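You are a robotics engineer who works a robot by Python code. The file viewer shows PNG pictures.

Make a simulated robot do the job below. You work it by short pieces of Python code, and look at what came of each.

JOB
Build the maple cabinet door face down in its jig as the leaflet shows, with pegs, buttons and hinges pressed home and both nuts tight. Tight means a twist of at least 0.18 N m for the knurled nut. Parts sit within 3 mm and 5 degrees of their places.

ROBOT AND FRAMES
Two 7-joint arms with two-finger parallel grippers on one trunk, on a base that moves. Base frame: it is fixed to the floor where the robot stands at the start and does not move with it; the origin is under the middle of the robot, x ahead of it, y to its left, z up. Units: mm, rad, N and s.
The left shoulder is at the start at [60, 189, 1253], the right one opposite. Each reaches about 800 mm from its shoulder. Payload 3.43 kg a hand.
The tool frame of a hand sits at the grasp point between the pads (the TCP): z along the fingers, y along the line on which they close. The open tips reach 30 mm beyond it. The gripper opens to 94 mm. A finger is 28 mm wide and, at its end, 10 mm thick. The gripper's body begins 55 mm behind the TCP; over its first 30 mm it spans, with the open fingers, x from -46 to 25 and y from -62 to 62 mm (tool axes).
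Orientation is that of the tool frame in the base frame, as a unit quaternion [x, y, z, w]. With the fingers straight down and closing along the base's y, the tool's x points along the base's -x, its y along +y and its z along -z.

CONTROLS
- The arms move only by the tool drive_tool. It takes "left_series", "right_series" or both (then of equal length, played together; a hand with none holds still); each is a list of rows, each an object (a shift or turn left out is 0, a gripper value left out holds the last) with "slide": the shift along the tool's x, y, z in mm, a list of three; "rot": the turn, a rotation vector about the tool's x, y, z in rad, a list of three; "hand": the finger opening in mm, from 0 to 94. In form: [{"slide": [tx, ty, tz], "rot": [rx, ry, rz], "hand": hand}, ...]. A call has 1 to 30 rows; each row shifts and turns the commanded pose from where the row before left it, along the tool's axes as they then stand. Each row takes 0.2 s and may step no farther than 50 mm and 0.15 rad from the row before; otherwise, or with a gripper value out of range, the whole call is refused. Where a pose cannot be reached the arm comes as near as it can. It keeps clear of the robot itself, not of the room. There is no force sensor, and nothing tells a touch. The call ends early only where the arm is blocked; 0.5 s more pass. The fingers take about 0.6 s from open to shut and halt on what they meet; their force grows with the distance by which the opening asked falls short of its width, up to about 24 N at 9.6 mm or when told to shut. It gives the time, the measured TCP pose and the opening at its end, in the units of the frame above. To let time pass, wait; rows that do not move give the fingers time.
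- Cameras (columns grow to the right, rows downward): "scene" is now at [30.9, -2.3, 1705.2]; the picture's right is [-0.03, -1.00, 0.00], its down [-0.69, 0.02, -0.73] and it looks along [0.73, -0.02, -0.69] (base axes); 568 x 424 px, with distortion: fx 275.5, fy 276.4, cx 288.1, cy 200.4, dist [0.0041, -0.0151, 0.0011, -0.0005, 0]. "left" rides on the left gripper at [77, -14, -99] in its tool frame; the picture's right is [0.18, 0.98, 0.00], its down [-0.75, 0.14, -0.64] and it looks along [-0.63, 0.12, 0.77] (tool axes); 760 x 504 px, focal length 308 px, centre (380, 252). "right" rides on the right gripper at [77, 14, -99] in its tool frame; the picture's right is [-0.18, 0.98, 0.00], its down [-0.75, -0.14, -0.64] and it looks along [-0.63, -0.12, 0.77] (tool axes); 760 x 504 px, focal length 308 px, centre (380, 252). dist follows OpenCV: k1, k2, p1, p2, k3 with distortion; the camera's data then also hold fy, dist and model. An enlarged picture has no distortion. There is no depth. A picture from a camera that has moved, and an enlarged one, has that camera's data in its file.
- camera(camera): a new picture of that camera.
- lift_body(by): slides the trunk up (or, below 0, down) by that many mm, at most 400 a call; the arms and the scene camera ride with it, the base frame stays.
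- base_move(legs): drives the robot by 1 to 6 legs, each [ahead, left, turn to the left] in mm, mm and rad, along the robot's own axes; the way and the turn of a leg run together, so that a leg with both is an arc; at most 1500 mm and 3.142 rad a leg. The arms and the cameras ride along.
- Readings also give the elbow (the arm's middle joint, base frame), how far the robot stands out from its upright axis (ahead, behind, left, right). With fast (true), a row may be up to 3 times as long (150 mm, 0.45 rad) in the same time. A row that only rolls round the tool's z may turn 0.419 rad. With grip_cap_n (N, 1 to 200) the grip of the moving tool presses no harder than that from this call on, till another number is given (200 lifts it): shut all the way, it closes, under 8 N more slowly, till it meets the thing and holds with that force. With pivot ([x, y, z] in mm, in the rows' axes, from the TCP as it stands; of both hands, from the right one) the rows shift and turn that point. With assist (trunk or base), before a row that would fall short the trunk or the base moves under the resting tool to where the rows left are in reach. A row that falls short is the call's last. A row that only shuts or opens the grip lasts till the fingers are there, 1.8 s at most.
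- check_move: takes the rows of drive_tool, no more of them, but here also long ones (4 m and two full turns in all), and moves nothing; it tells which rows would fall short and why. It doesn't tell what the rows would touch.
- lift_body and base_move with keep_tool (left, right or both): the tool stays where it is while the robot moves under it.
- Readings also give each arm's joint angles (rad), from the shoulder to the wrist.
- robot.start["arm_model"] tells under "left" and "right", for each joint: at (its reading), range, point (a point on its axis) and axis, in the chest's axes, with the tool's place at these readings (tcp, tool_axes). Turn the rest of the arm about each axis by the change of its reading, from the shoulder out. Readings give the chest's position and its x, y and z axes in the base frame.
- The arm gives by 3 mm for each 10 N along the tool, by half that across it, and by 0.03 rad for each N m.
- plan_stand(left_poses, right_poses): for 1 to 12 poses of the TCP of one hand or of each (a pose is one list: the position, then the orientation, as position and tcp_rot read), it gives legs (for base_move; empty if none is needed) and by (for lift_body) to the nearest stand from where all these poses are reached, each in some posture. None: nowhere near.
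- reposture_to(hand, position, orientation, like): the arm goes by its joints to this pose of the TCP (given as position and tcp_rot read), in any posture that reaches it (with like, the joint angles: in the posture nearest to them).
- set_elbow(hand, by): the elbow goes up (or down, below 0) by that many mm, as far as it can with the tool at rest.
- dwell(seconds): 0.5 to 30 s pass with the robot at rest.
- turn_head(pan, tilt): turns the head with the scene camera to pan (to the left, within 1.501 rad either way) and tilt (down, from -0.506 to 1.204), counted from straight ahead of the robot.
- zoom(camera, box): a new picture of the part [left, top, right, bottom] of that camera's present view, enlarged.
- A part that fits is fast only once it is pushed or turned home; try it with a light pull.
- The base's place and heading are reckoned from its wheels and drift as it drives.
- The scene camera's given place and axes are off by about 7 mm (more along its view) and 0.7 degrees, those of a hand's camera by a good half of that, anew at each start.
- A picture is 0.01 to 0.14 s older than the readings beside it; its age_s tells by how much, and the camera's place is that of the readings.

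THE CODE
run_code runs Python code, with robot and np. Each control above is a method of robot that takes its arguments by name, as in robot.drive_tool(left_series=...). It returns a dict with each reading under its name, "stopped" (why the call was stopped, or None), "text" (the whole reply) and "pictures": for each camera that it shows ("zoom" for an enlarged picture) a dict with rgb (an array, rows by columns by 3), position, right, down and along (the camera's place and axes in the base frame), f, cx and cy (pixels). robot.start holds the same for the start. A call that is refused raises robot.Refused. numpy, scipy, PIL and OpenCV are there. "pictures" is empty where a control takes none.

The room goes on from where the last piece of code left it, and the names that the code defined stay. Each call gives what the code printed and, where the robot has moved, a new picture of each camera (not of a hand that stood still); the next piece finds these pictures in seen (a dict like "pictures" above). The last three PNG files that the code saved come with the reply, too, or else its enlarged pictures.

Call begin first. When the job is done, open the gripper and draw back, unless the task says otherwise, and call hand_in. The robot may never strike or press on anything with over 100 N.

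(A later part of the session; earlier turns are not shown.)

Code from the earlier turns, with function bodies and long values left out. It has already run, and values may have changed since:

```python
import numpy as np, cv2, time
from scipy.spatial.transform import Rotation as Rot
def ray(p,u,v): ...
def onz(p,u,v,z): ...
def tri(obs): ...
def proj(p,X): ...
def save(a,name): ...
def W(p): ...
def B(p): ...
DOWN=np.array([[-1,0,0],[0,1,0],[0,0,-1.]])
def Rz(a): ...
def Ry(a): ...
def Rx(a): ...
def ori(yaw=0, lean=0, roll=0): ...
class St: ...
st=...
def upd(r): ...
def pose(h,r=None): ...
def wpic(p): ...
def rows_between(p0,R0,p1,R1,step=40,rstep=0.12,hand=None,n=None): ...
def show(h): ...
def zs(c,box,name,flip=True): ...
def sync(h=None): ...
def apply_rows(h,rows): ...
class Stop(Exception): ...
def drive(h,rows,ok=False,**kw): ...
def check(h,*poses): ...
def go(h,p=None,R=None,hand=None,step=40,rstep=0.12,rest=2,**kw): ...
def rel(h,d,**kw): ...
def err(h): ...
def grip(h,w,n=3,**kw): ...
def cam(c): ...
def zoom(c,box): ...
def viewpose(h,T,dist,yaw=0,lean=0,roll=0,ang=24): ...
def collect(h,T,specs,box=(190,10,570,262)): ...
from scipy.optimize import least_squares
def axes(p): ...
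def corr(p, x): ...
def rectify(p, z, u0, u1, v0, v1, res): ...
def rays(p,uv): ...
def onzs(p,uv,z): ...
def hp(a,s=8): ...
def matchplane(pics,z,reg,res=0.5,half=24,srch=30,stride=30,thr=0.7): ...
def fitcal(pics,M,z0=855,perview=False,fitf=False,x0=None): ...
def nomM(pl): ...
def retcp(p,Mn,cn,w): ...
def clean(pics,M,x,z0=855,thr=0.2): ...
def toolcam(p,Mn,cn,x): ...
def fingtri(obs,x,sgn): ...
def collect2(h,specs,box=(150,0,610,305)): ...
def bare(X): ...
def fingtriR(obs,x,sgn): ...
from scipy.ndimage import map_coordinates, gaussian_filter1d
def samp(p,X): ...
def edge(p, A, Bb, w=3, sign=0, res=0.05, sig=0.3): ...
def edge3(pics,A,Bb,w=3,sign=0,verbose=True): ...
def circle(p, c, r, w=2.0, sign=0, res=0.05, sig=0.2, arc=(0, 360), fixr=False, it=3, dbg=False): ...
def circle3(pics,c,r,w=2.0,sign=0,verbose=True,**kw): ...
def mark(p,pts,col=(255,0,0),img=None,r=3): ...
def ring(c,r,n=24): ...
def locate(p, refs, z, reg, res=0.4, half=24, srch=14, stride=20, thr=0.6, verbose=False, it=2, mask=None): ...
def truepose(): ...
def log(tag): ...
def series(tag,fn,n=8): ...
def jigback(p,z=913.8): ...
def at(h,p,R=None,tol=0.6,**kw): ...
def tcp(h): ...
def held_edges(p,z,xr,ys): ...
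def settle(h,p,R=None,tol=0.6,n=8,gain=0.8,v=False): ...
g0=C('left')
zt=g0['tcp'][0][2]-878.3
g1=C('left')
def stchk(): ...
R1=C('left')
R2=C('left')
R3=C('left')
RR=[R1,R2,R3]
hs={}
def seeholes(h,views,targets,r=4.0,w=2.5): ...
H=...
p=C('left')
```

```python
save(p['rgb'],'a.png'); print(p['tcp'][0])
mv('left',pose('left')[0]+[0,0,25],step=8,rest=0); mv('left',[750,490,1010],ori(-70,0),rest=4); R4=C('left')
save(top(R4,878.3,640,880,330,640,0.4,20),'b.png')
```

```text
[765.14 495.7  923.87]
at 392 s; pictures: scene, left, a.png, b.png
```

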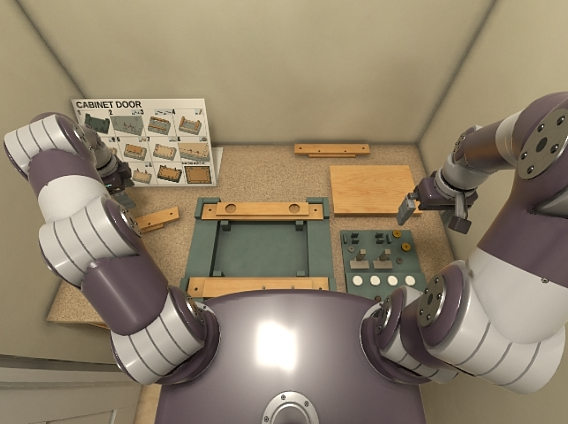

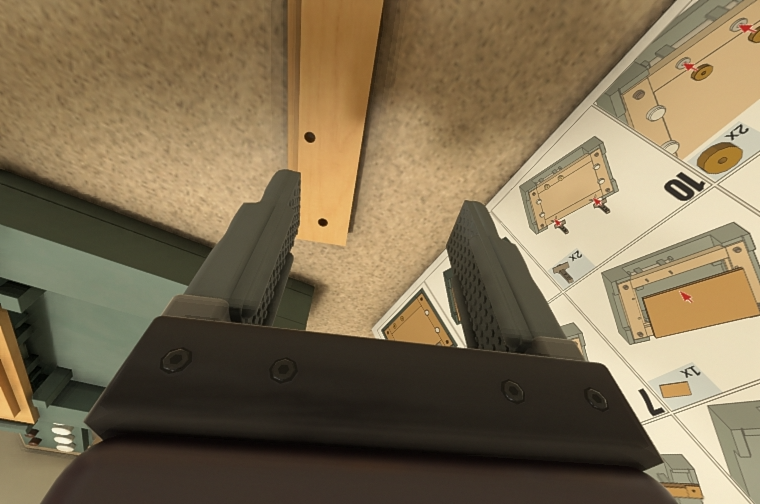

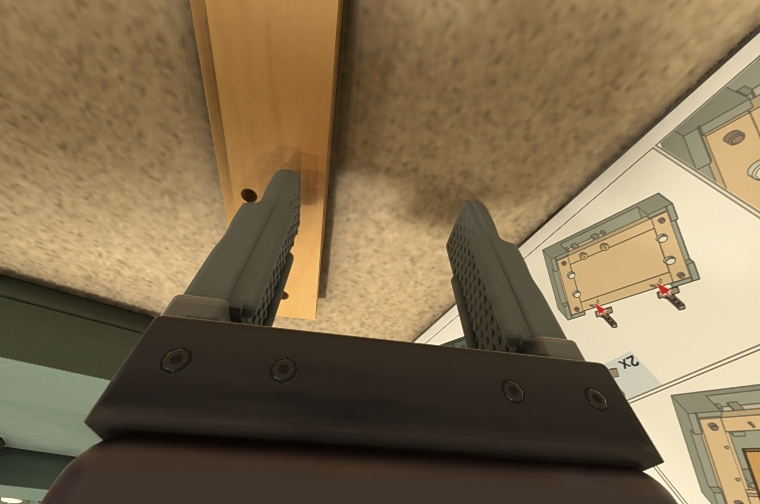

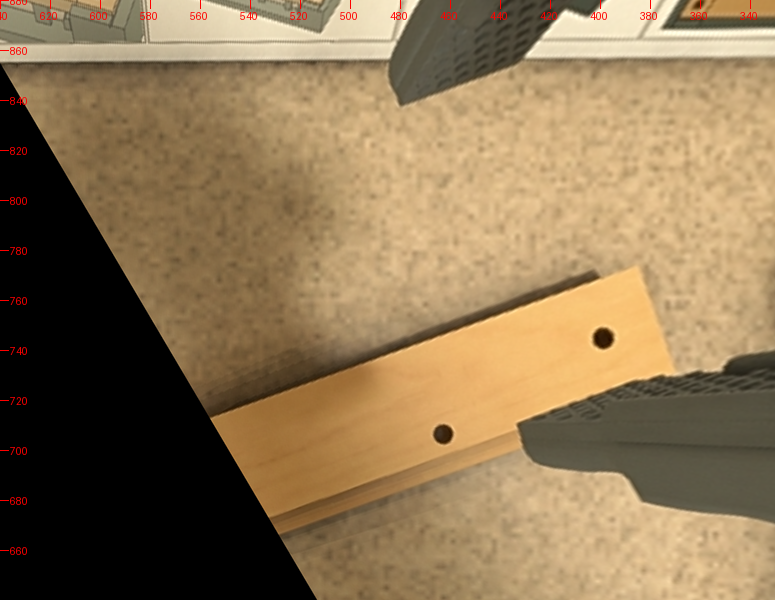

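```python
q=withtcp(R4,np.array([550,250,1040.]),ori(10,0)); print('at t=377 holes were at',onz(q,403,338,878.3),onz(q,456,332,878.3))
def settle(h,p,R=None,tol=0.6,n=6,gain=0.8,v=False,maxe=5.0):
    p=np.array(p,float); R=st.cmd[h][1] if R is None else R; tot=np.zeros(3)
    for k in range(n+1):
        t,Rm=C(h)['tcp']; e=p-t; dr=Rot.from_matrix(Rm.T@R).as_rotvec()
        if v: print('  e',e,np.degrees(dr),st.last['time_s'])
        if np.abs(e).max()>maxe or np.abs(tot+gain*e).max()>maxe+2 or np.linalg.norm(dr)>np.radians(3): raise Stop('not following: %s %s'%(e,np.degrees(dr)))
        if (np.abs(e).max()<tol and np.linalg.norm(dr)<np.radians(0.2)) or k==n: break
        drive(h,[{'slide':[float(x) for x in gain*Rm.T@e],'rot':[float(x) for x in (gain*dr if np.linalg.norm(dr)>np.radians(0.12) else 0*dr)]},{}]); tot+=gain*e
    st.cmd[h]=(t,R); return t-p
def need(h,c,r,w=2.0,sign=1,maxd=2.5,maxres=0.15,zoomed=True,p=None,dr=0.6,**kw):
    # a circle that must be there, else stop
    if p is None: p=Zat(h,c,max(64,r*5)) if zoomed else C(h)
    e=circle(p,c,r,w,sign=sign,**kw)
    if e is None or e[2]>maxres or abs(e[1]-r)>dr or np.linalg.norm(e[0]-np.array(c))>maxd:
        save(mark(p,ring(c,r)),'fail.png'); raise Stop('circle not found near %s: %s'%(c,e))
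    return e[0]
mv('left',[700,515,1030],ori(-70,0),rest=4); R5=C('left')
mv('left',[700,470,1050],ori(0,0),rest=4); R6=C('left')
RR=[R4,R5,R6]; hs={}
for n,c in [('pegA',[745,398.7]),('btn1',[706.6,462.6]),('btn2',[672,557.3]),('pegB',[660.4,631])]:
    o=[circle(p,c+[878.3],3.9,2.5,sign=1) for p in RR]; o=[e for e in o if e is not None and e[2]<0.2]
    print(n,[(e[0][:2],round(2*e[1],2)) for e in o]); hs[n]=np.mean([e[0] for e in o],0)
```

```text
at t=377 holes were at [815.02 384.47 878.3 ] [776.17 447.64 878.3 ]
pegA [(array([744.78, 398.87]), np.float64(7.1)), (array([746.31, 399.97]), np.float64(7.59))]
btn1 [(array([706.52, 463.03]), np.float64(7.23)), (array([707.22, 463.51]), np.float64(6.78)), (array([707.72, 463.62]), np.float64(7.31))]
btn2 [(array([673.07, 558.66]), np.float64(6.51)), (array([673.83, 558.53]), np.float64(7.37))]
pegB [(array([662.91, 632.27]), np.float64(8.14))]
at 397 s; pictures: scene, left
```

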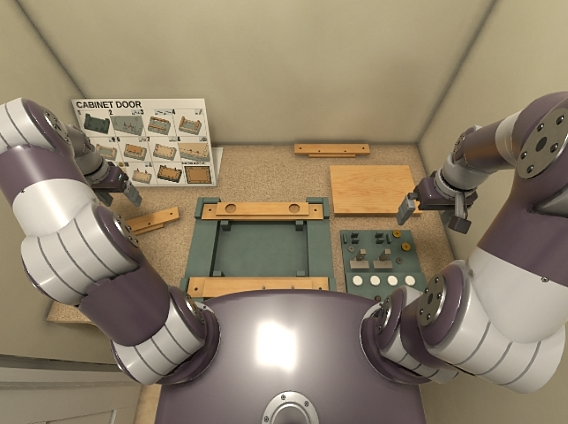

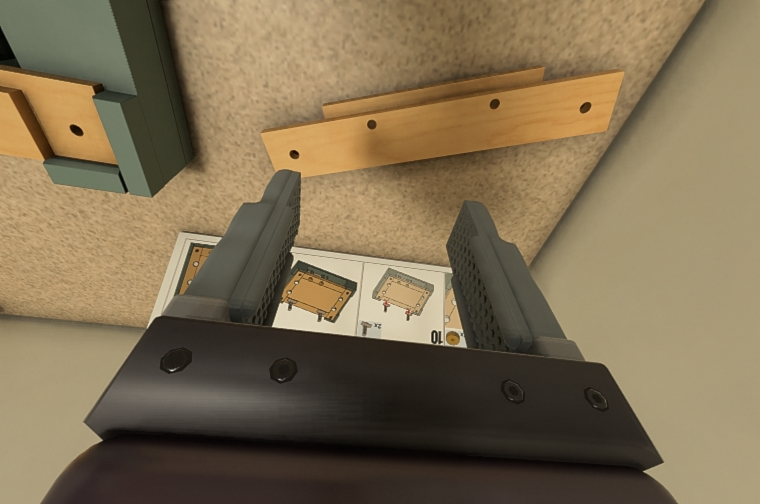

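```python
mv('left',[699.4,514,1000],ori(-70.3,0),hand=72,rest=0)
print(at('left',[699.4,514,925],ori(-70.3,0)))
b=need('left',[707.2,463.4,878.3],3.7); print(b)
d=b-[707.2,463.4,878.3]; T=np.array([699.4,514,0])+d*[.7,.7,0]
print(at('left',T+[0,0,897],ori(-70.3,0),step=10))
print(need('left',[707.2,463.4,878.3],3.7))
go('left',T+[0,0,891.3],rest=0); print(tcp('left'))
grip('left',0,n=0); show('left'); g0=C('left'); zt=g0['tcp'][0][2]-878.3
assert 52<st.last['left_finger_gap']<57
rel('left',[0,0,20],step=7,rest=0); rel('left',[0,0,90],step=30,rest=2)
g1=C('left')
for g in (g0,g1): print(held_edges(g,zt,[(55,70),(20,35),(-65,-45)],[28,-18]), circle(intool(g),[50,-10,zt],3.8,2.5,sign=1),circle(intool(g),[-50,-10,zt],3.8,2.5,sign=1))
```

```text
[ 0.47 -0.16  0.12]
[707.97 461.81 878.3 ]
[1.13 0.48 0.03]
[708.05 462.23 878.3 ]
[697.34 513.34 891.51]
left p [697.86 512.98 892.  ] yaw/lean/roll [-70.36  -0.01  -0.26] gap 54.8 q [0.735, 1.04, 0.41, 1.108, -0.002, 0.586, -1.967] elb [ 565.  394. 1304.] t 407.5
[(28.3, 1.58), (28.2, 1.45), (28.0, 0.35), (-17.9, 1.36), (-18.05, 1.74), (-18.2, 0.48)] (array([50.57, -9.71, 13.27]), np.float64(4.038963234413354), 0.006780669345710422) (array([-51.84,  -9.91,  13.27]), np.float64(3.6335758189677154), 0.10997291420042599)
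[(28.2, 0.19), (28.05, 1.24), (28.05, 0.21), (-17.9, 1.16), (-18.05, 1.86), (-18.15, 0.48)] (array([50.59, -9.69, 13.27]), np.float64(4.022987865029303), 0.0028513891551460446) (array([-51.83,  -9.88,  13.27]), np.float64(3.568347933257454), 0.16594021706319229)
at 410 s; pictures: scene, left, 669_zoom.png, 685_zoom.png
```

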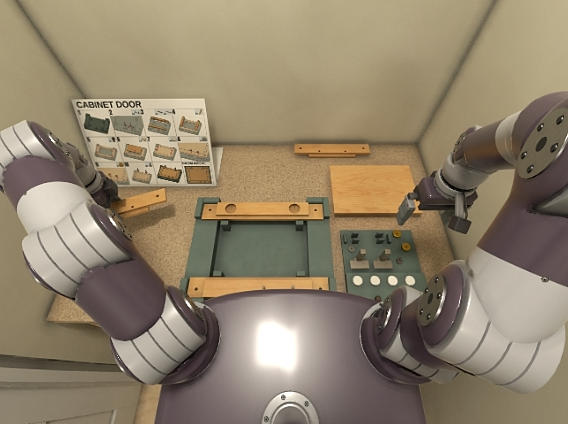

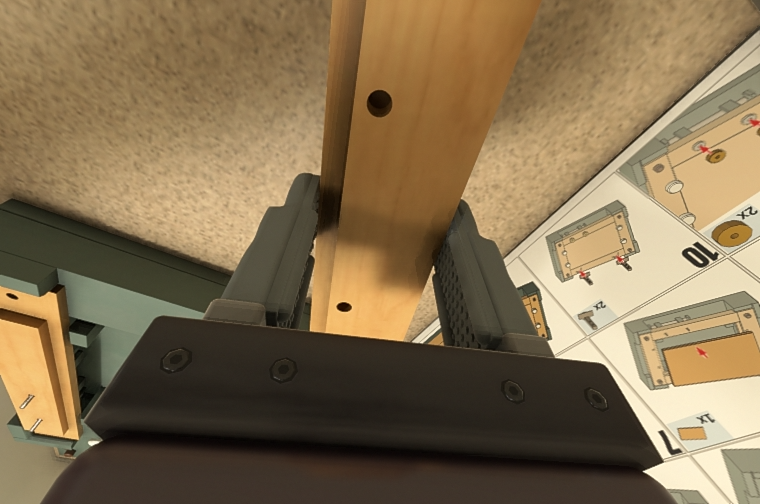

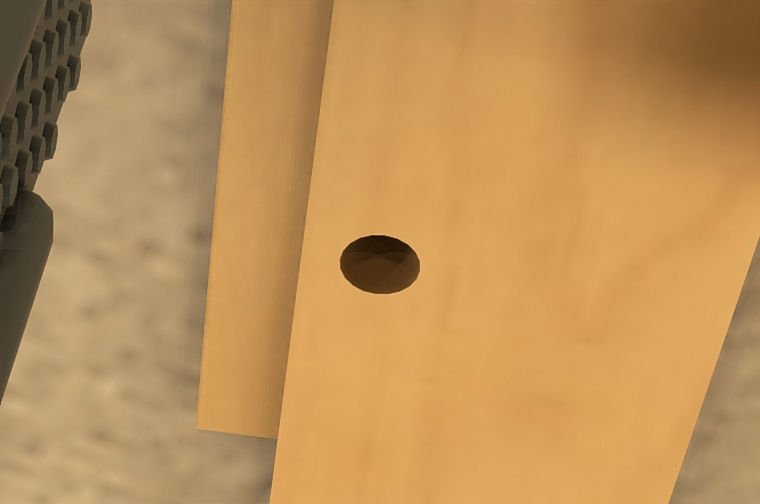

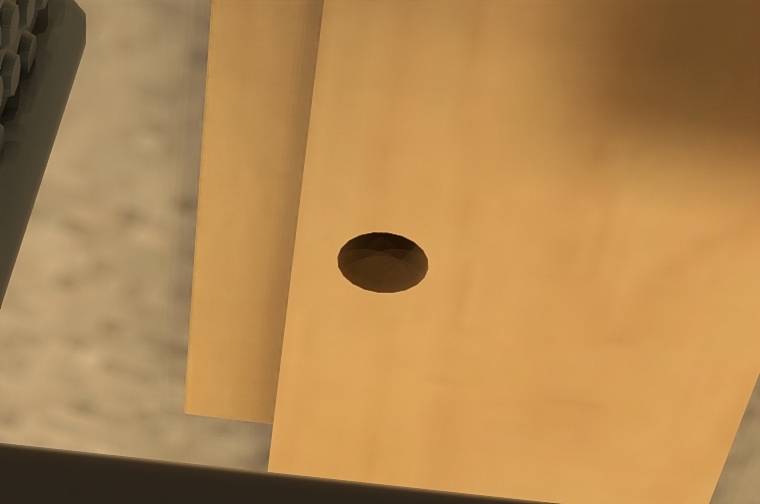

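```python
mv('left',[690,490,1015],rest=0)
mv('left',[612.6,252.5,1015],ori(0.5,0),step=22,rstep=0.1,rest=1)
r=upd(robot.lift_body(by=-50,keep_tool='both')); print(r['stopped'],r['chest position']); sync()
print(at('left',[612.6,252.5,975],ori(0.5,0),step=12,tol=0.5)); show('left')
p=C('left'); save(top(p,931.6,520,800,170,320,0.35,10),'a.png')
print(circle(p,[736.4,190.5,931.6],17.5,2.5,sign=1))
s=zoom('scene',(170,180,290,310))
```

```text
None [271.0, 101.4, 1193.1]
[ 0.04  0.03 -1.25]
left p [613.77 252.6  974.  ] yaw/lean/roll [ 0.67  0.2  -0.15] gap 54.8 q [0.223, 0.138, 0.703, 2.018, 0.01, 0.281, -0.23] elb [ 503.  226. 1430.] t 420.4
(array([735.97, 190.46, 931.6 ]), np.float64(18.592834217612317), 0.5498442519257551)
at 420 s; pictures: scene, left, a.png
```

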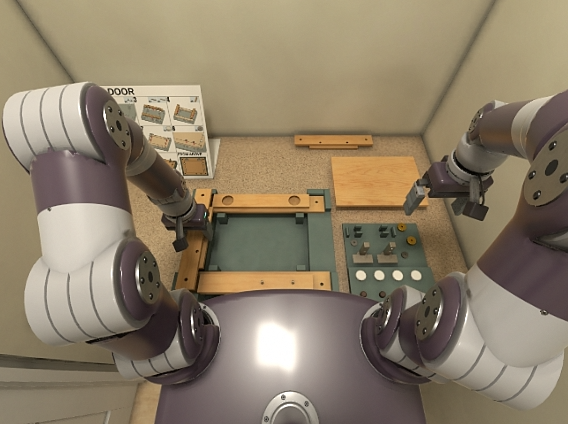

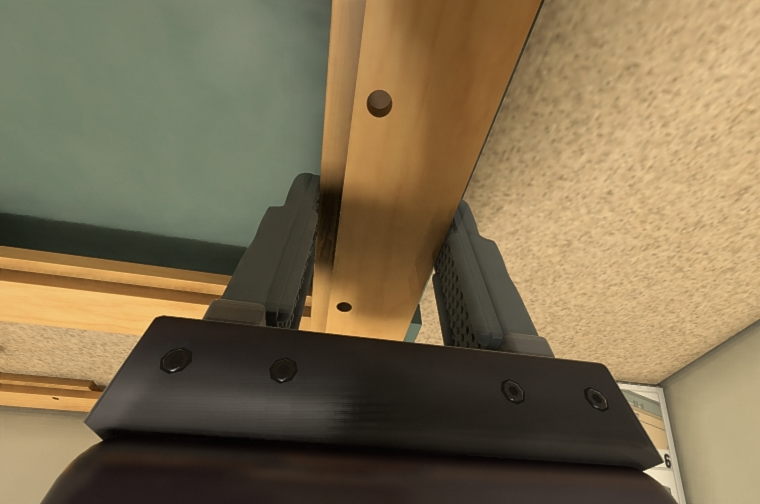

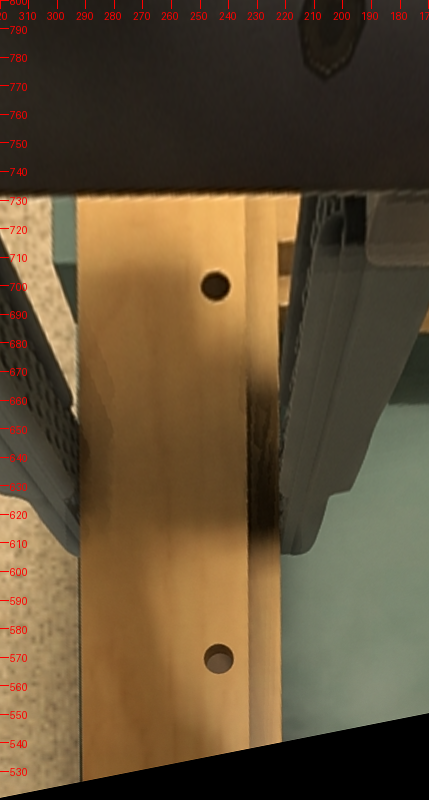

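```python
def rchk(h='left',sg=1):
    g=C(h); q=intool(g); a=circle(q,[50.6,-9.7*sg,zt],4,2,sign=1); b=circle(q,[-51.8,-9.9*sg,zt],3.8,2,sign=1)
    e=Rot.from_matrix(g['tcp'][1]@DOWN.T).as_euler('ZYX',degrees=True)
    print(g['tcp'][0],e,a[0][:2],round(a[1],2),b[0][:2],round(b[1],2)); return g
print(at('left',[612.6,252.5,959],ori(0.5,0),step=8,tol=0.5)); rchk()
rel('left',[0,0,-8],step=4,rest=1); rchk()
```

```text
[ 0.18 -0.7   0.25]
[612.78 251.8  959.25] [ 0.74 -0.14  0.2 ] [50.63 -9.71] 4.08 [-51.69  -9.88] 3.71
[614.07 252.16 950.38] [0.57 0.38 0.18] [50.74 -9.73] 4.07 [-51.89  -9.91] 3.68
at 425 s; pictures: scene, left
```

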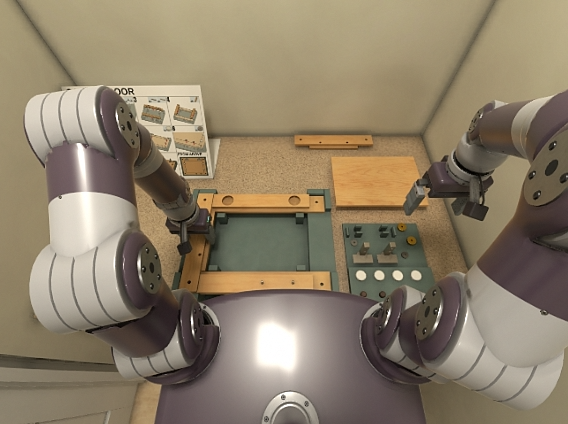

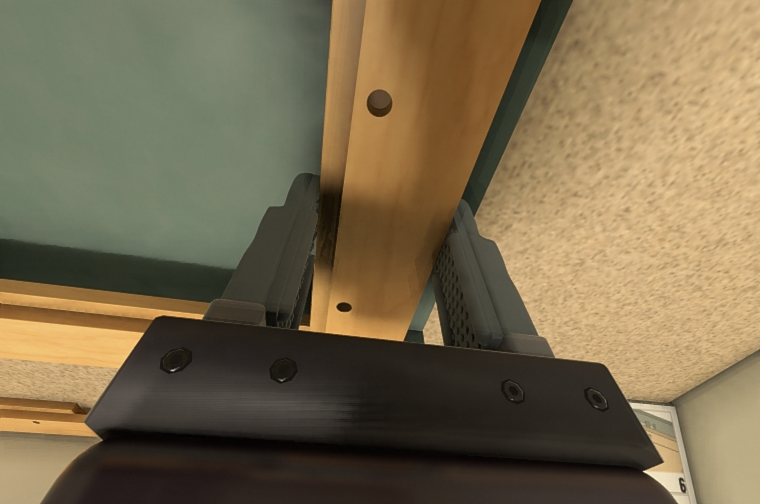

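```python
rel('left',[-0.8,0,-6.3],step=3.5,rest=1); rchk()
grip('left',76,n=2); rel('left',[0,0,30],step=10,rest=0); rel('left',[0,0,45],hand=94,rest=0)
mv('left',[560,258,1020],ori(0,0),rest=4); K1=Zat('left',[490,250,931.6],80)
mv('left',[790,258,1020],ori(0,0),rest=4); K2=Zat('left',[736,250,931.6],80)
save(flip(K1),'a.png'); save(flip(K2),'b.png')
```

```text
[613.12 252.85 945.96] [0.67 0.3  0.01] [50.78 -9.71] 4.07 [-51.92  -9.88] 3.69
at 432 s; pictures: scene, left, a.png, b.png
```

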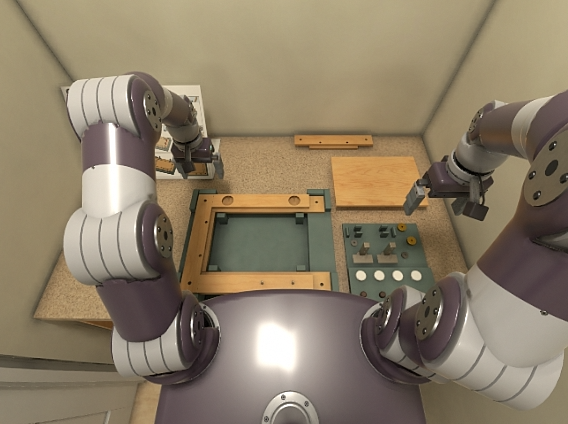

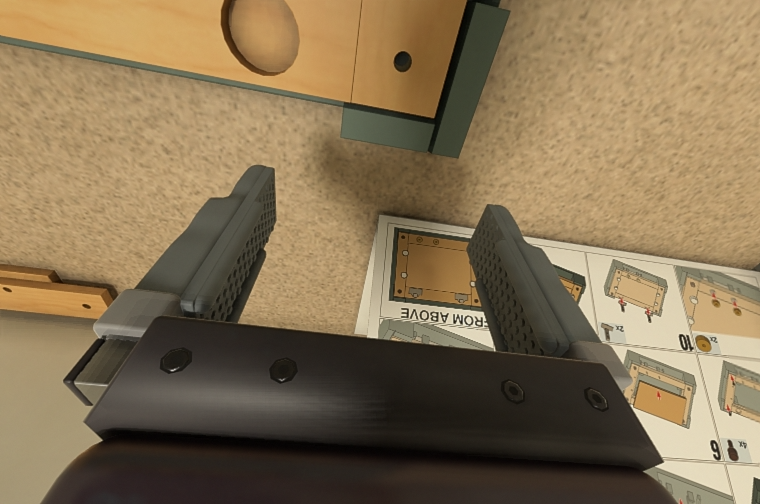

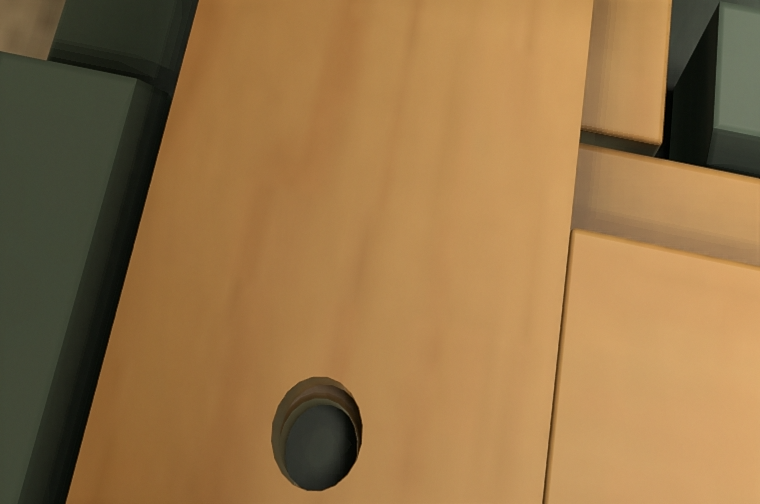

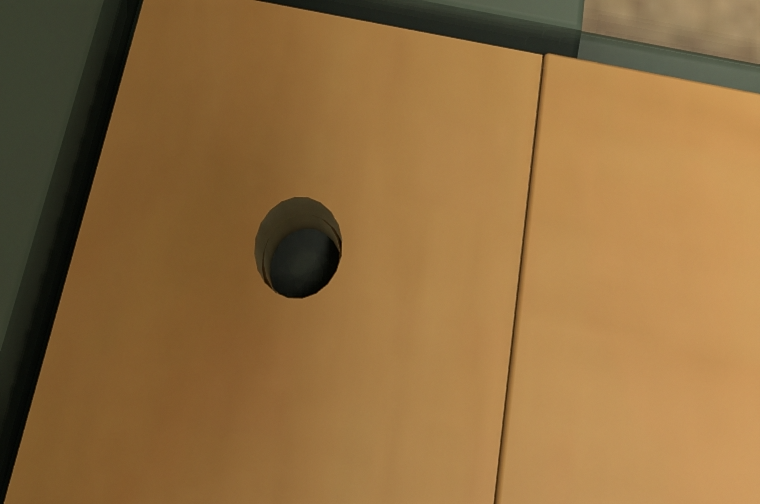

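```python
mv('left',[600,330,1060],ori(0,0),rest=0)
mv('right',[620,-220,1060],ori(0,0),rest=0)
r=upd(robot.lift_body(by=50))
r=upd(robot.base_move(legs=[[150,0,0]])); print(r['stopped'],r['robot x, y, heading'],W(r['chest position'])); sync()
mv('right',[900,-180,1060],ori(0,0),rest=4); F1=C('right')
mv('right',[960,-180,1040],ori(0,10),rest=4); F2=C('right')
save(top(F2,878.3,950,1140,-380,20,0.4,20),'a.png'); save(top(F2,860.5,950,1140,-380,20,0.4,20),'b.png')
```

```text
None [408.2, 151.5, 0.364] [ 434.98    3.84 1246.9 ]
at 442 s; pictures: scene, right, left, a.png, b.png
```

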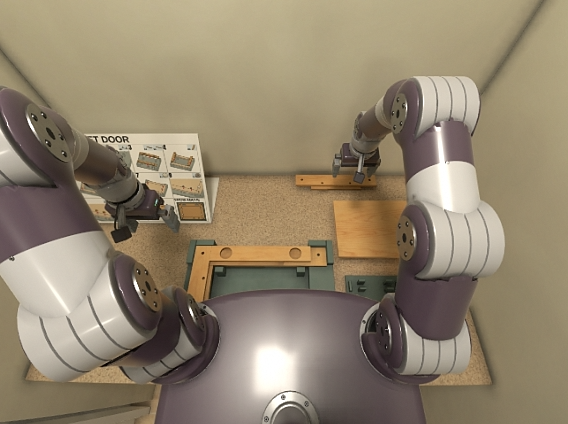

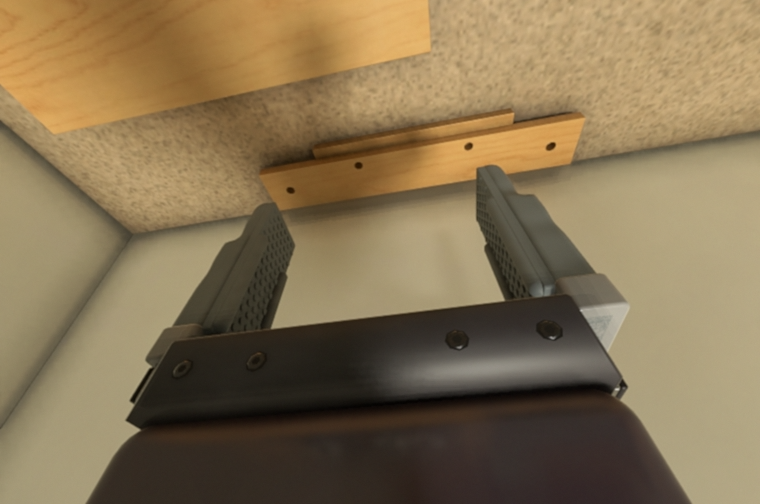

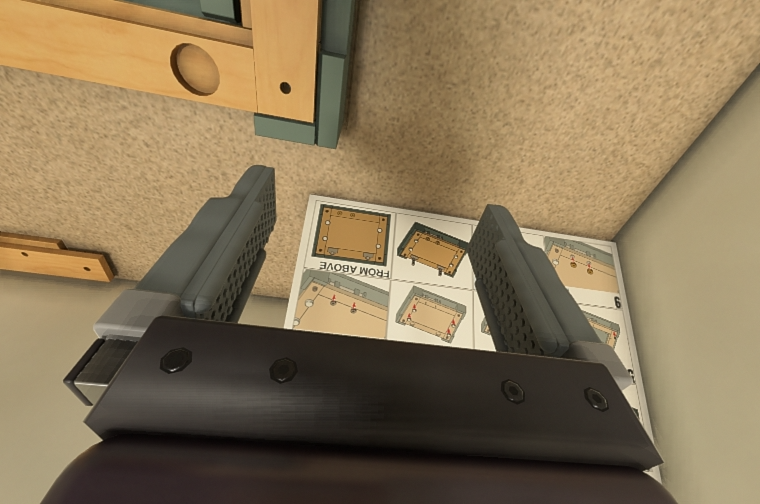

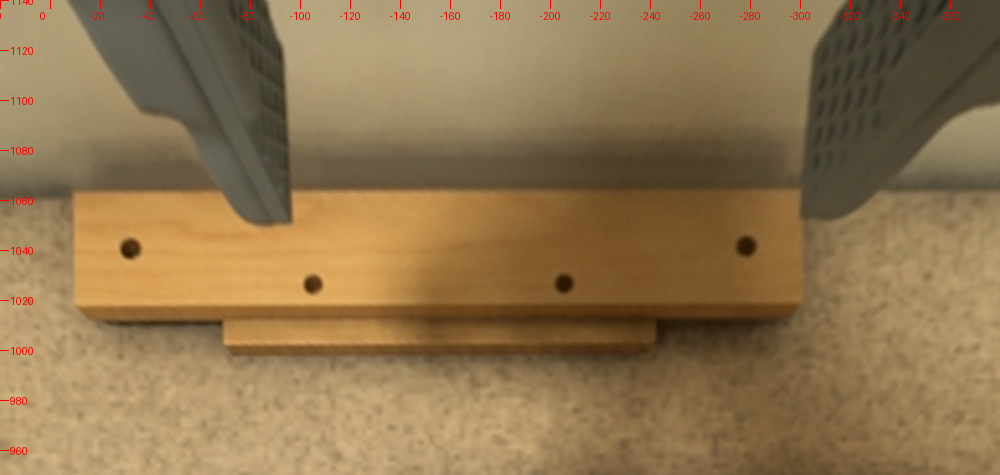

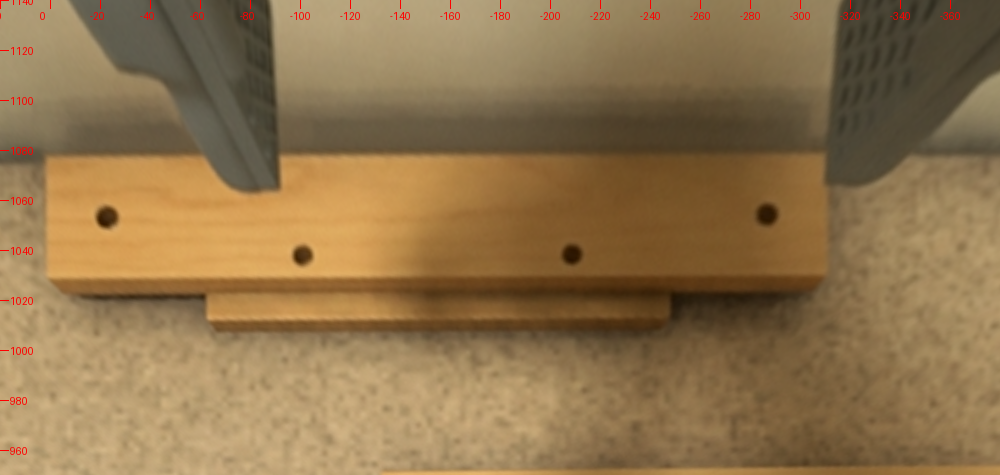

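```python
print('wall foot'); edge3([F1,F2],[1077,10,860.6],[1077,120,860.6],5)
for p in (F1,F2): print(edge(p,[1077,-330,860.6],[1077,-420,860.6],5))
print('rail far edge'); edge3([F1,F2],[1064,-120,878.5],[1064,-250,878.5],3)
print('panel far edge'); edge3([F1,F2],[946,-160,890],[946,-300,890],8)
for c in ([1026.5,-105.3],[1027,-205.8],[1041,-32.3],[1042,-278.5]):
    print([ (e[0][:2],round(e[2],2)) for e in [circle(p,c+[878.5],3.8,2.5,sign=1) for p in (F1,F2)]])
print(check('right',([1010,-155,960],ori(0,25)),([1034,-155,908],ori(0,25)),([994,-70,908],ori(0,25))))
```

```text
wall foot
n [-1.  0.] coord -1066.93 z 869.70 [(-1074.75, 0.86, 0.16), (-1074.1, 0.79, 0.19)]
(array([1072.55, -375.  ,  860.6 ]), np.float32(0.051386528), array([1., 0., 0.]))
(array([1077.95, -375.  ,  860.6 ]), np.float32(0.21769956), array([1., 0., 0.]))
rail far edge
n [1. 0.] coord 1060.19 z 883.29 [(1064.4, -0.88, 0.29), (1064.05, -0.8, 0.22)]
panel far edge
n [1. 0.] coord 940.16 z 899.05 [(944.4, -0.47, 0.34), (943.15, -0.33, 0.32)]
[(array([1026.45, -106.25]), 0.14), (array([1026.43, -105.23]), 0.15)]
[(array([1026.59, -207.07]), 0.17), (array([1026.58, -205.35]), 0.21)]
[(array([1040.2 ,  -31.28]), 0.41), (array([1040.48,  -32.2 ]), 0.14)]
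[(array([1041.47, -279.55]), 0.14), (array([1041.45, -278.33]), 0.2)]
every row is in reach
at 442 s; pictures: scene
```

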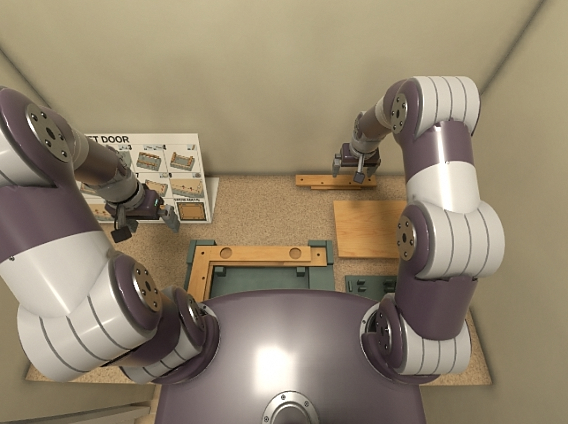

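```python
mv('right',[1000,-155.7,975],ori(0,30),hand=60,step=25,rest=0)
print(at('right',[1033,-155.7,922],ori(0,30),step=15))
print(need('right',[1026.5,-105.5,878.5],3.7,maxres=0.25))
t=tcp('right'); rel('right',[0,0,907.8-t[2]],step=5,rest=2); print(tcp('right')); show('right')
rel('right',[-20,0,0],step=5,rest=2); print(tcp('right'))
p=C('right'); save(top(p,878.5,950,1100,-320,0,0.3,10),'a.png')
```

```text
[-0.59  0.14 -0.03]
[1027.02 -105.24  878.5 ]
[1033.83 -154.8   912.27]
right p [1034.17 -154.18  912.6 ] yaw/lean/roll [-0.02 30.23 -0.08] gap 59.7 q [-0.054, 0.754, 1.019, 0.787, -0.548, 0.066, 0.606] elb [ 753. -167. 1296.] t 448.3
[1015.91 -154.13  912.25]
at 450 s; pictures: scene, right, a.png
```

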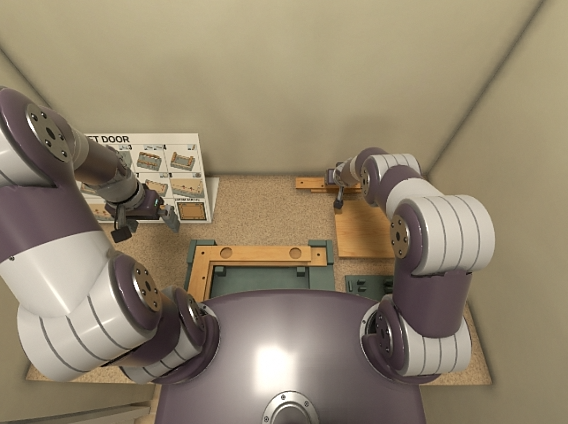

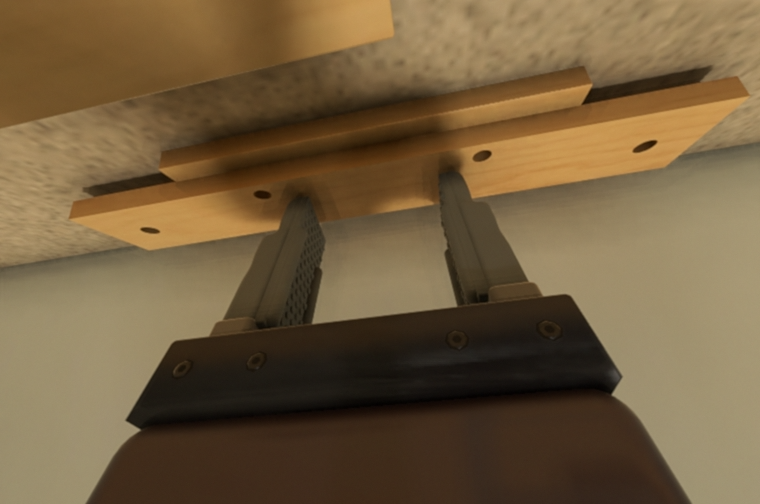

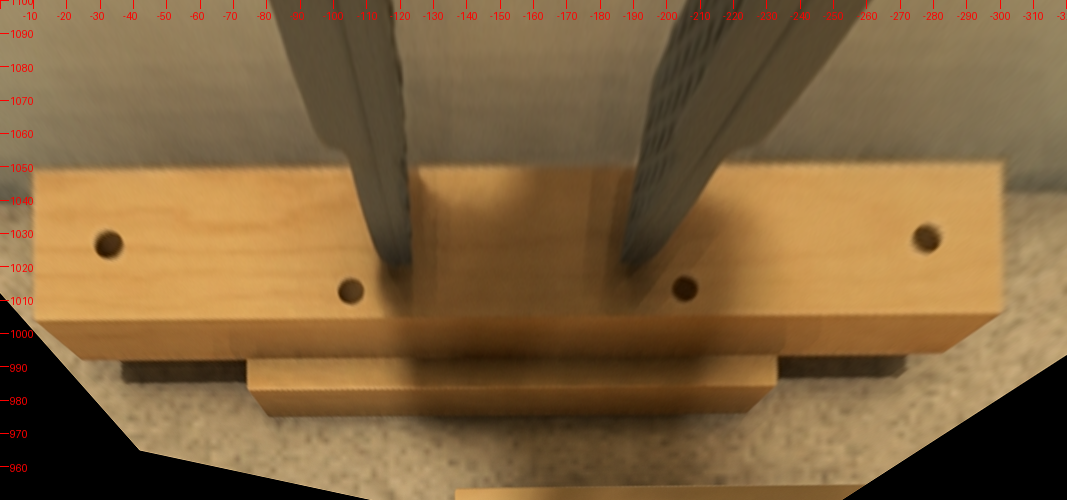

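```python
rel('right',[-25,0,0],step=5,rest=2); print(tcp('right')); show('right')
rel('right',[0,0,25],step=8,rest=0)
mv('right',[985,-155.7,1000],ori(0,0),step=25,rest=4); F3=C('right'); show('right')
save(top(F3,878.5,920,1090,-320,0,0.3,10),'a.png')
```

```text
[ 991.16 -154.46  912.6 ]
right p [ 991.27 -154.06  912.  ] yaw/lean/roll [ 0.11 30.87  0.01] gap 60.2 q [-0.061, 0.506, 1.442, 0.604, -0.628, 0.063, 0.691] elb [ 707. -169. 1296.] t 451.0
right p [ 984.23 -155.84 1001.6 ] yaw/lean/roll [-0.39  0.11 -0.02] gap 60.2 q [-0.044, 0.852, 0.307, 1.244, 0.003, 0.731, 0.061] elb [ 775. -171. 1384.] t 454.2
at 454 s; pictures: scene, right, a.png
```

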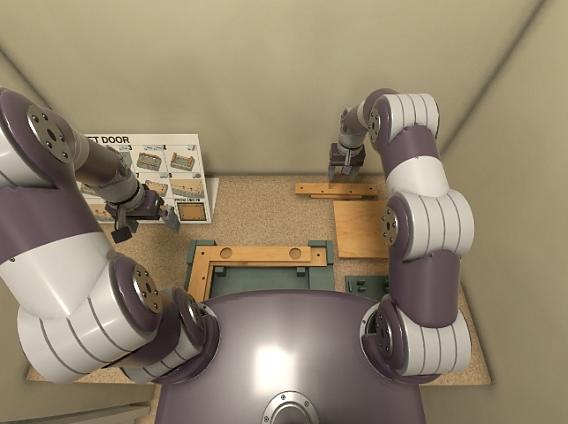

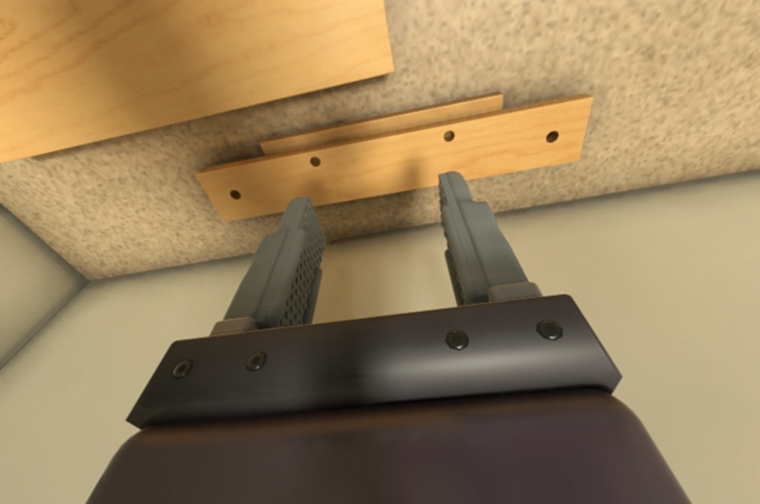

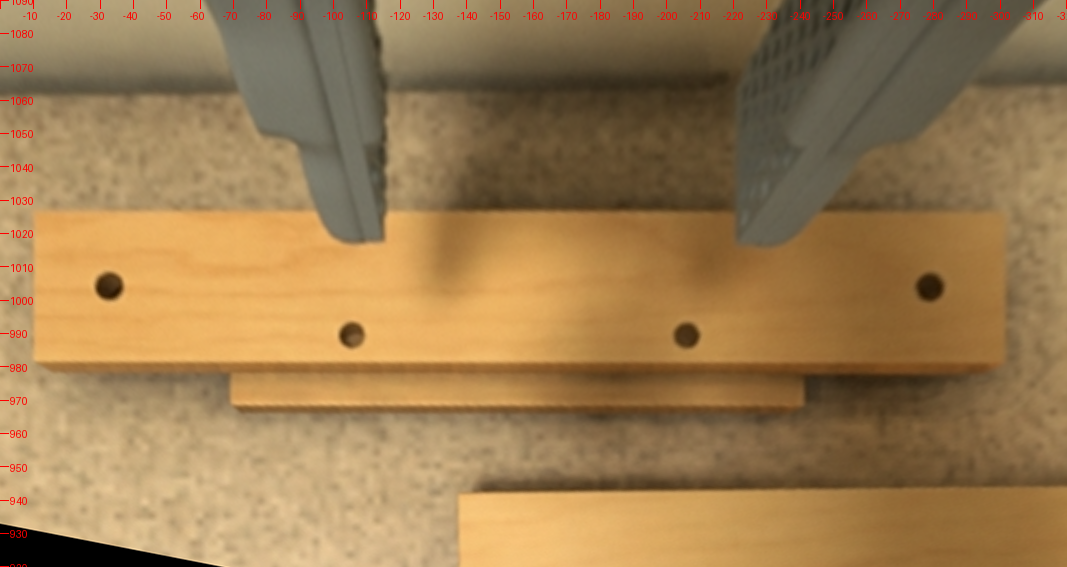

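```python
mv('right',[975,-155.9,990],ori(89.93,0),hand=66,rest=0)
print(check('right',([999.2,-155.9,930],ori(89.93,0)),([999.2,-155.9,891.5],ori(89.93,0))))
mv('right',[999.2,-155.9,940],ori(89.93,0),step=12,rest=1)
print(at('right',[999.2,-155.9,922],ori(89.93,0),step=10))
print(need('right',[989.5,-206.3,878.5],3.8,maxres=0.2)); show('right')
s=zoom('scene',(290,130,400,212))
```

```text
every row is in reach
[-0.46  1.16 -1.02]
Traceback (most recent call last):
  File "code72", line 6, in <module>
    print(need('right',[989.5,-206.3,878.5],3.8,maxres=0.2)); show('right')
          ~~~~^^^^^^^^^^^^^^^^^^^^^^^^^^^^^^^^^^^^^^^^^^^^^
  File "code63", line 17, in need
    save(mark(p,ring(c,r)),'fail.png'); raise Stop('circle not found near %s: %s'%(c,e))
                                        ^^^^^^^^^^^^^^^^^^^^^^^^^^^^^^^^^^^^^^^^^^^^^^^^
Stop: circle not found near [989.5, -206.3, 878.5]: (array([ 989.23, -205.7 ,  878.5 ]), np.float64(3.1549736124432224), 0.18077691850279076)
at 464 s; pictures: scene, right, fail.png
```

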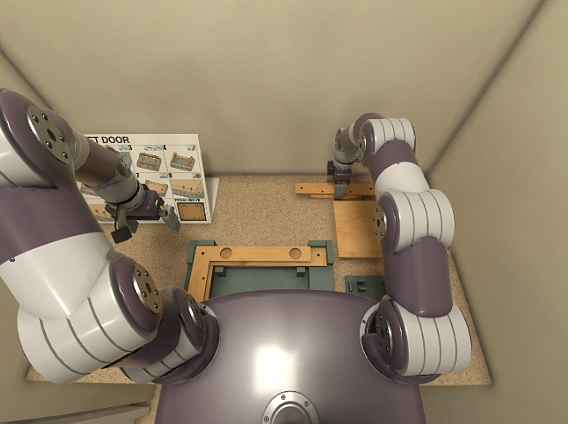

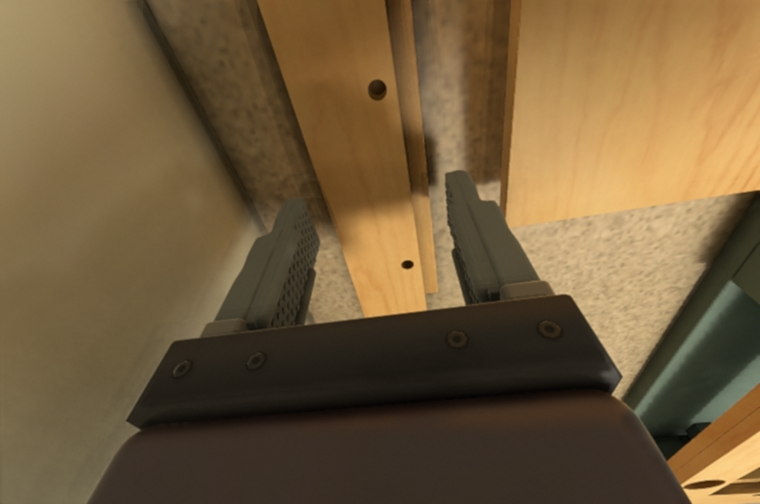

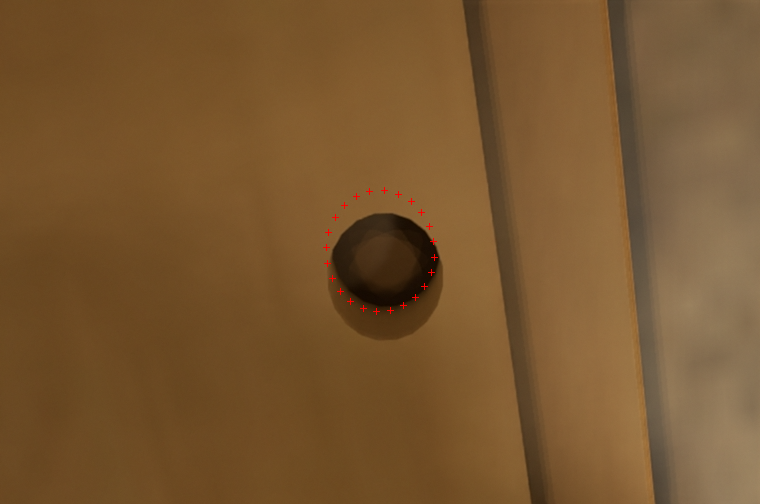

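```python
def hole(p,c,r,w=2.5,res=0.04,sig=0.12,sign=1,thr=0.25,it=3,arc=(0,360),n=72):
    # outermost clear edge round c; sign +1: brighter outside, -1: darker outside, 0: either
    c=np.array(c,float); a=np.radians(np.linspace(arc[0],arc[1],n,endpoint=False)); D=np.stack([np.cos(a),np.sin(a),0*a],1)
    px=np.linalg.norm(c-p['position'])/p['f']; sig=max(sig,0.7*px)
    for k in range(it):
        s=np.arange(max(0.2,r-w-0.6),r+w+0.6,res)
        v,ok=samp(p,c+D[:,None,:]*s[None,:,None])
        g=gaussian_filter1d(v,sig/res,axis=1,order=1,mode='nearest')*sig/res*2.5   # step height in log brightness
        m=np.linalg.norm(g,axis=2) if sign==0 else sign*g.sum(2)/1.7
        m[:,np.abs(s-r)>w]=0; P=[]
        for j in range(n):
            if not ok[j].all(): continue
            mj=m[j]; pk=np.where((mj[1:-1]>=mj[:-2])&(mj[1:-1]>mj[2:])&(mj[1:-1]>max(thr*0.5,0.15*mj.max())))[0]+1
            if len(pk): P.append((c+D[j]*s[pk[-1]])[:2])
        if len(P)<n//4: return None
        P=np.array(P); f=lambda x:np.linalg.norm(P-x[:2],axis=1)-x[2]
        so=least_squares(f,[c[0],c[1],r],loss='soft_l1',f_scale=0.2); so=least_squares(f,so.x,loss='cauchy',f_scale=0.08)
        c=np.array([so.x[0],so.x[1],c[2]]); r=so.x[2]; w=max(0.8,w*0.55)
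    return c,float(r),float(np.median(np.abs(so.fun)))
def need(h,c,r,w=2.5,sign=1,maxd=3,maxres=0.15,p=None,dr=0.5,**kw):
    if p is None: p=Zat(h,c,max(64,r*5))
    e=hole(p,c,r,w,sign=sign,**kw)
    if e is None or e[2]>maxres or abs(e[1]-r)>dr or np.linalg.norm(e[0]-np.array(c))>maxd:
        save(mark(p,ring(c,r)),'fail.png'); raise Stop('circle not found near %s: %s'%(c,e))
    st.lastfit=e; st.lastpic=p
    return e[0]
print(need('right',[989.5,-206.3,878.5],4.0),st.lastfit)
print(at('right',[999.2,-155.3,897.5],ori(89.93,0),step=8))
go('right',[999.2,-155.3,892],rest=0); print(tcp('right'))
grip('right',0,n=0); show('right'); g0=C('right'); zt=g0['tcp'][0][2]-878.7
assert 52<st.last['right_finger_gap']<57
rel('right',[0,0,20],step=7,rest=0); rel('right',[-30,0,90],step=25,rest=2)
g1=C('right')
for g in (g0,g1): print(held_edges(g,zt,[(55,70),(20,35),(-65,-45)],[-28,18]), hole(intool(g),[50,10,zt],4),hole(intool(g),[-50,10,zt],4))
```

```text
[ 989.48 -204.63  878.5 ] (array([ 989.48, -204.63,  878.5 ]), 4.048541632082685, 0.008366172737607869)
[-0.26 -0.14 -0.59]
[ 998.42 -156.17  892.33]
right p [ 999.6  -156.06  891.5 ] yaw/lean/roll [90. -0.  0.] gap 54.5 q [-0.045, 1.176, 0.298, 1.0, 0.0, 0.665, -1.511] elb [ 808. -170. 1291.] t 467.3
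[(-27.95, 1.1), (-28.0, 1.15), (-28.05, 0.32), (17.35, 1.23), (17.35, 1.39), (17.15, 0.34)] (array([49.36,  9.19, 13.5 ]), 3.8750044119895364, 0.03421087601743911) (array([-50.69,   9.18,  13.5 ]), 3.213302835910597, 0.0845670130865841)
[(-27.85, 0.32), (-27.65, 0.78), (-28.0, 0.18), (17.3, 0.91), (17.35, 1.36), (17.15, 0.32)] (array([49.39,  9.19, 13.5 ]), 3.8259706950059615, 0.0042998898566508625) (array([-50.74,   9.19,  13.5 ]), 3.0982037959331095, 0.12256590030518688)
at 470 s; pictures: scene, right, 802_zoom.png
```

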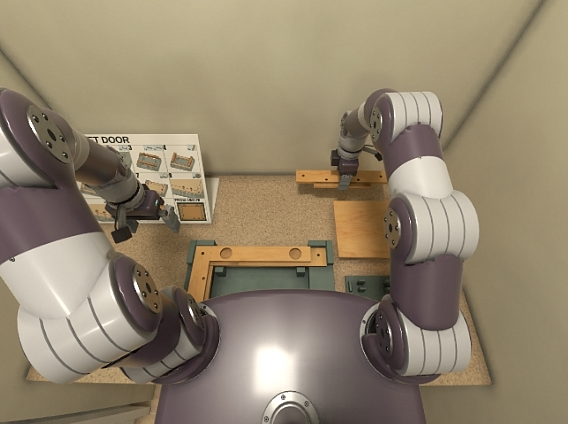

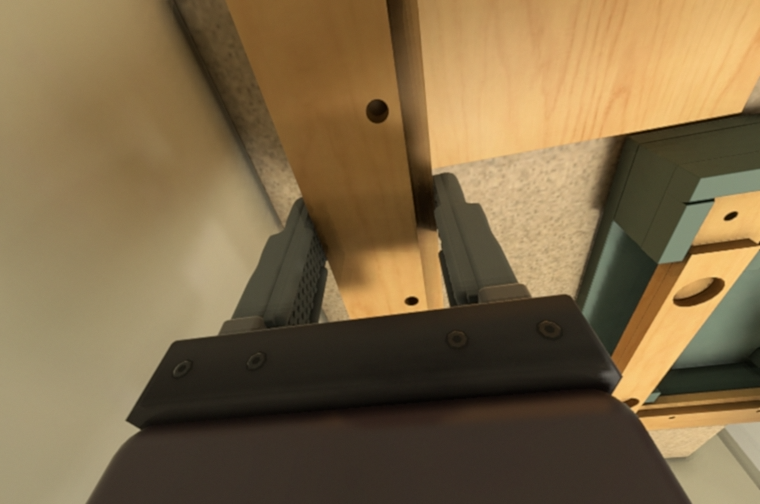

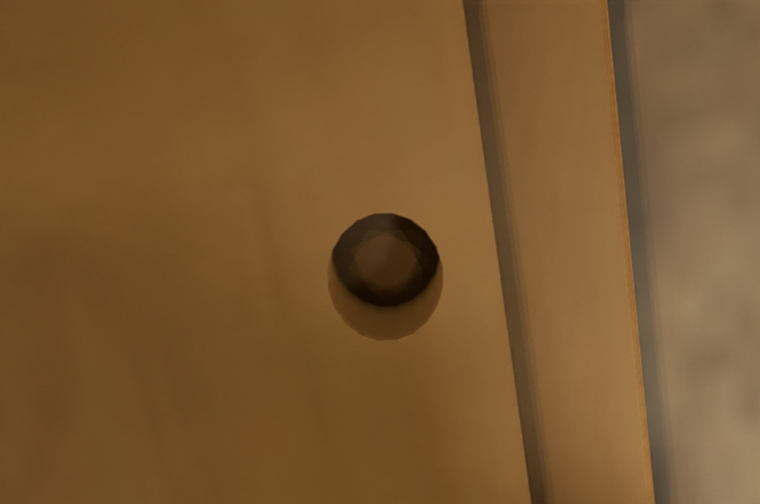

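```python
mv('right',[820,-140,1060],step=25,rest=1)
r=upd(robot.base_move(legs=[[-200,0,0]])); print(r['stopped'],r['robot x, y, heading'],W(r['chest position'])); 
r=upd(robot.lift_body(by=-45)); sync(); show('right'); show('left')
mv('right',[612,-150,1020],ori(0,0),step=25,rstep=0.1,rest=0)
def seeholes(h,views,targets,r=4.15,w=3):
    out={k:[] for k in targets}
    for p,y in views:
        mv(h,p,ori(y,0),rest=3,step=30); a=C(h)
        for k,c in targets.items():
            u,v=proj(a,c)[0]
            if not(20<u<740 and 8<v<315): continue
            z=Zat(h,c,64); e=hole(z,c,r,w)
            if e is not None and e[2]<0.1 and abs(e[1]-r)<0.4: out[k].append(e[0]); print(k,p,y,e[0][:2],'dia %.2f res %.2f'%(2*e[1],e[2]))
    return {k:np.mean(v,0) for k,v in out.items() if v}
H=seeholes('right',[([545,-160,1020],0),([520,-165,1030],0),([720,-170,1020],0),([770,-160,1020],0)],{'BR':[737,-80,922.6],'FR':[489.5,-80.5,922.6]})
print(H); save(np.zeros((8,8,3),np.uint8),'a.png')
```

```text
None [212.5, 79.6, 0.37] [ 234.42    1.45 1249.6 ]
right p [ 616.44 -139.22 1014.  ] yaw/lean/roll [90.16 -0.    0.  ] gap 54.5 q [-0.127, 0.258, 0.532, 1.899, 0.0, 0.452, -1.429] elb [ 470. -160. 1450.] t 474.6
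left p [ 536.95  334.57 1063.8 ] yaw/lean/roll [ 0.42 -0.02 -0.11] gap 93.7 q [0.504, -0.033, 0.627, 1.976, 0.0, 0.572, -0.513] elb [ 381.  247. 1479.] t 474.6
FR [545, -160, 1020] 0 [491.13 -77.9 ] dia 8.27 res 0.02
FR [520, -165, 1030] 0 [489.37 -79.14] dia 8.61 res 0.08
{'FR': array([490.25, -78.52, 922.6 ])}
at 484 s; pictures: scene, right, left, a.png
```

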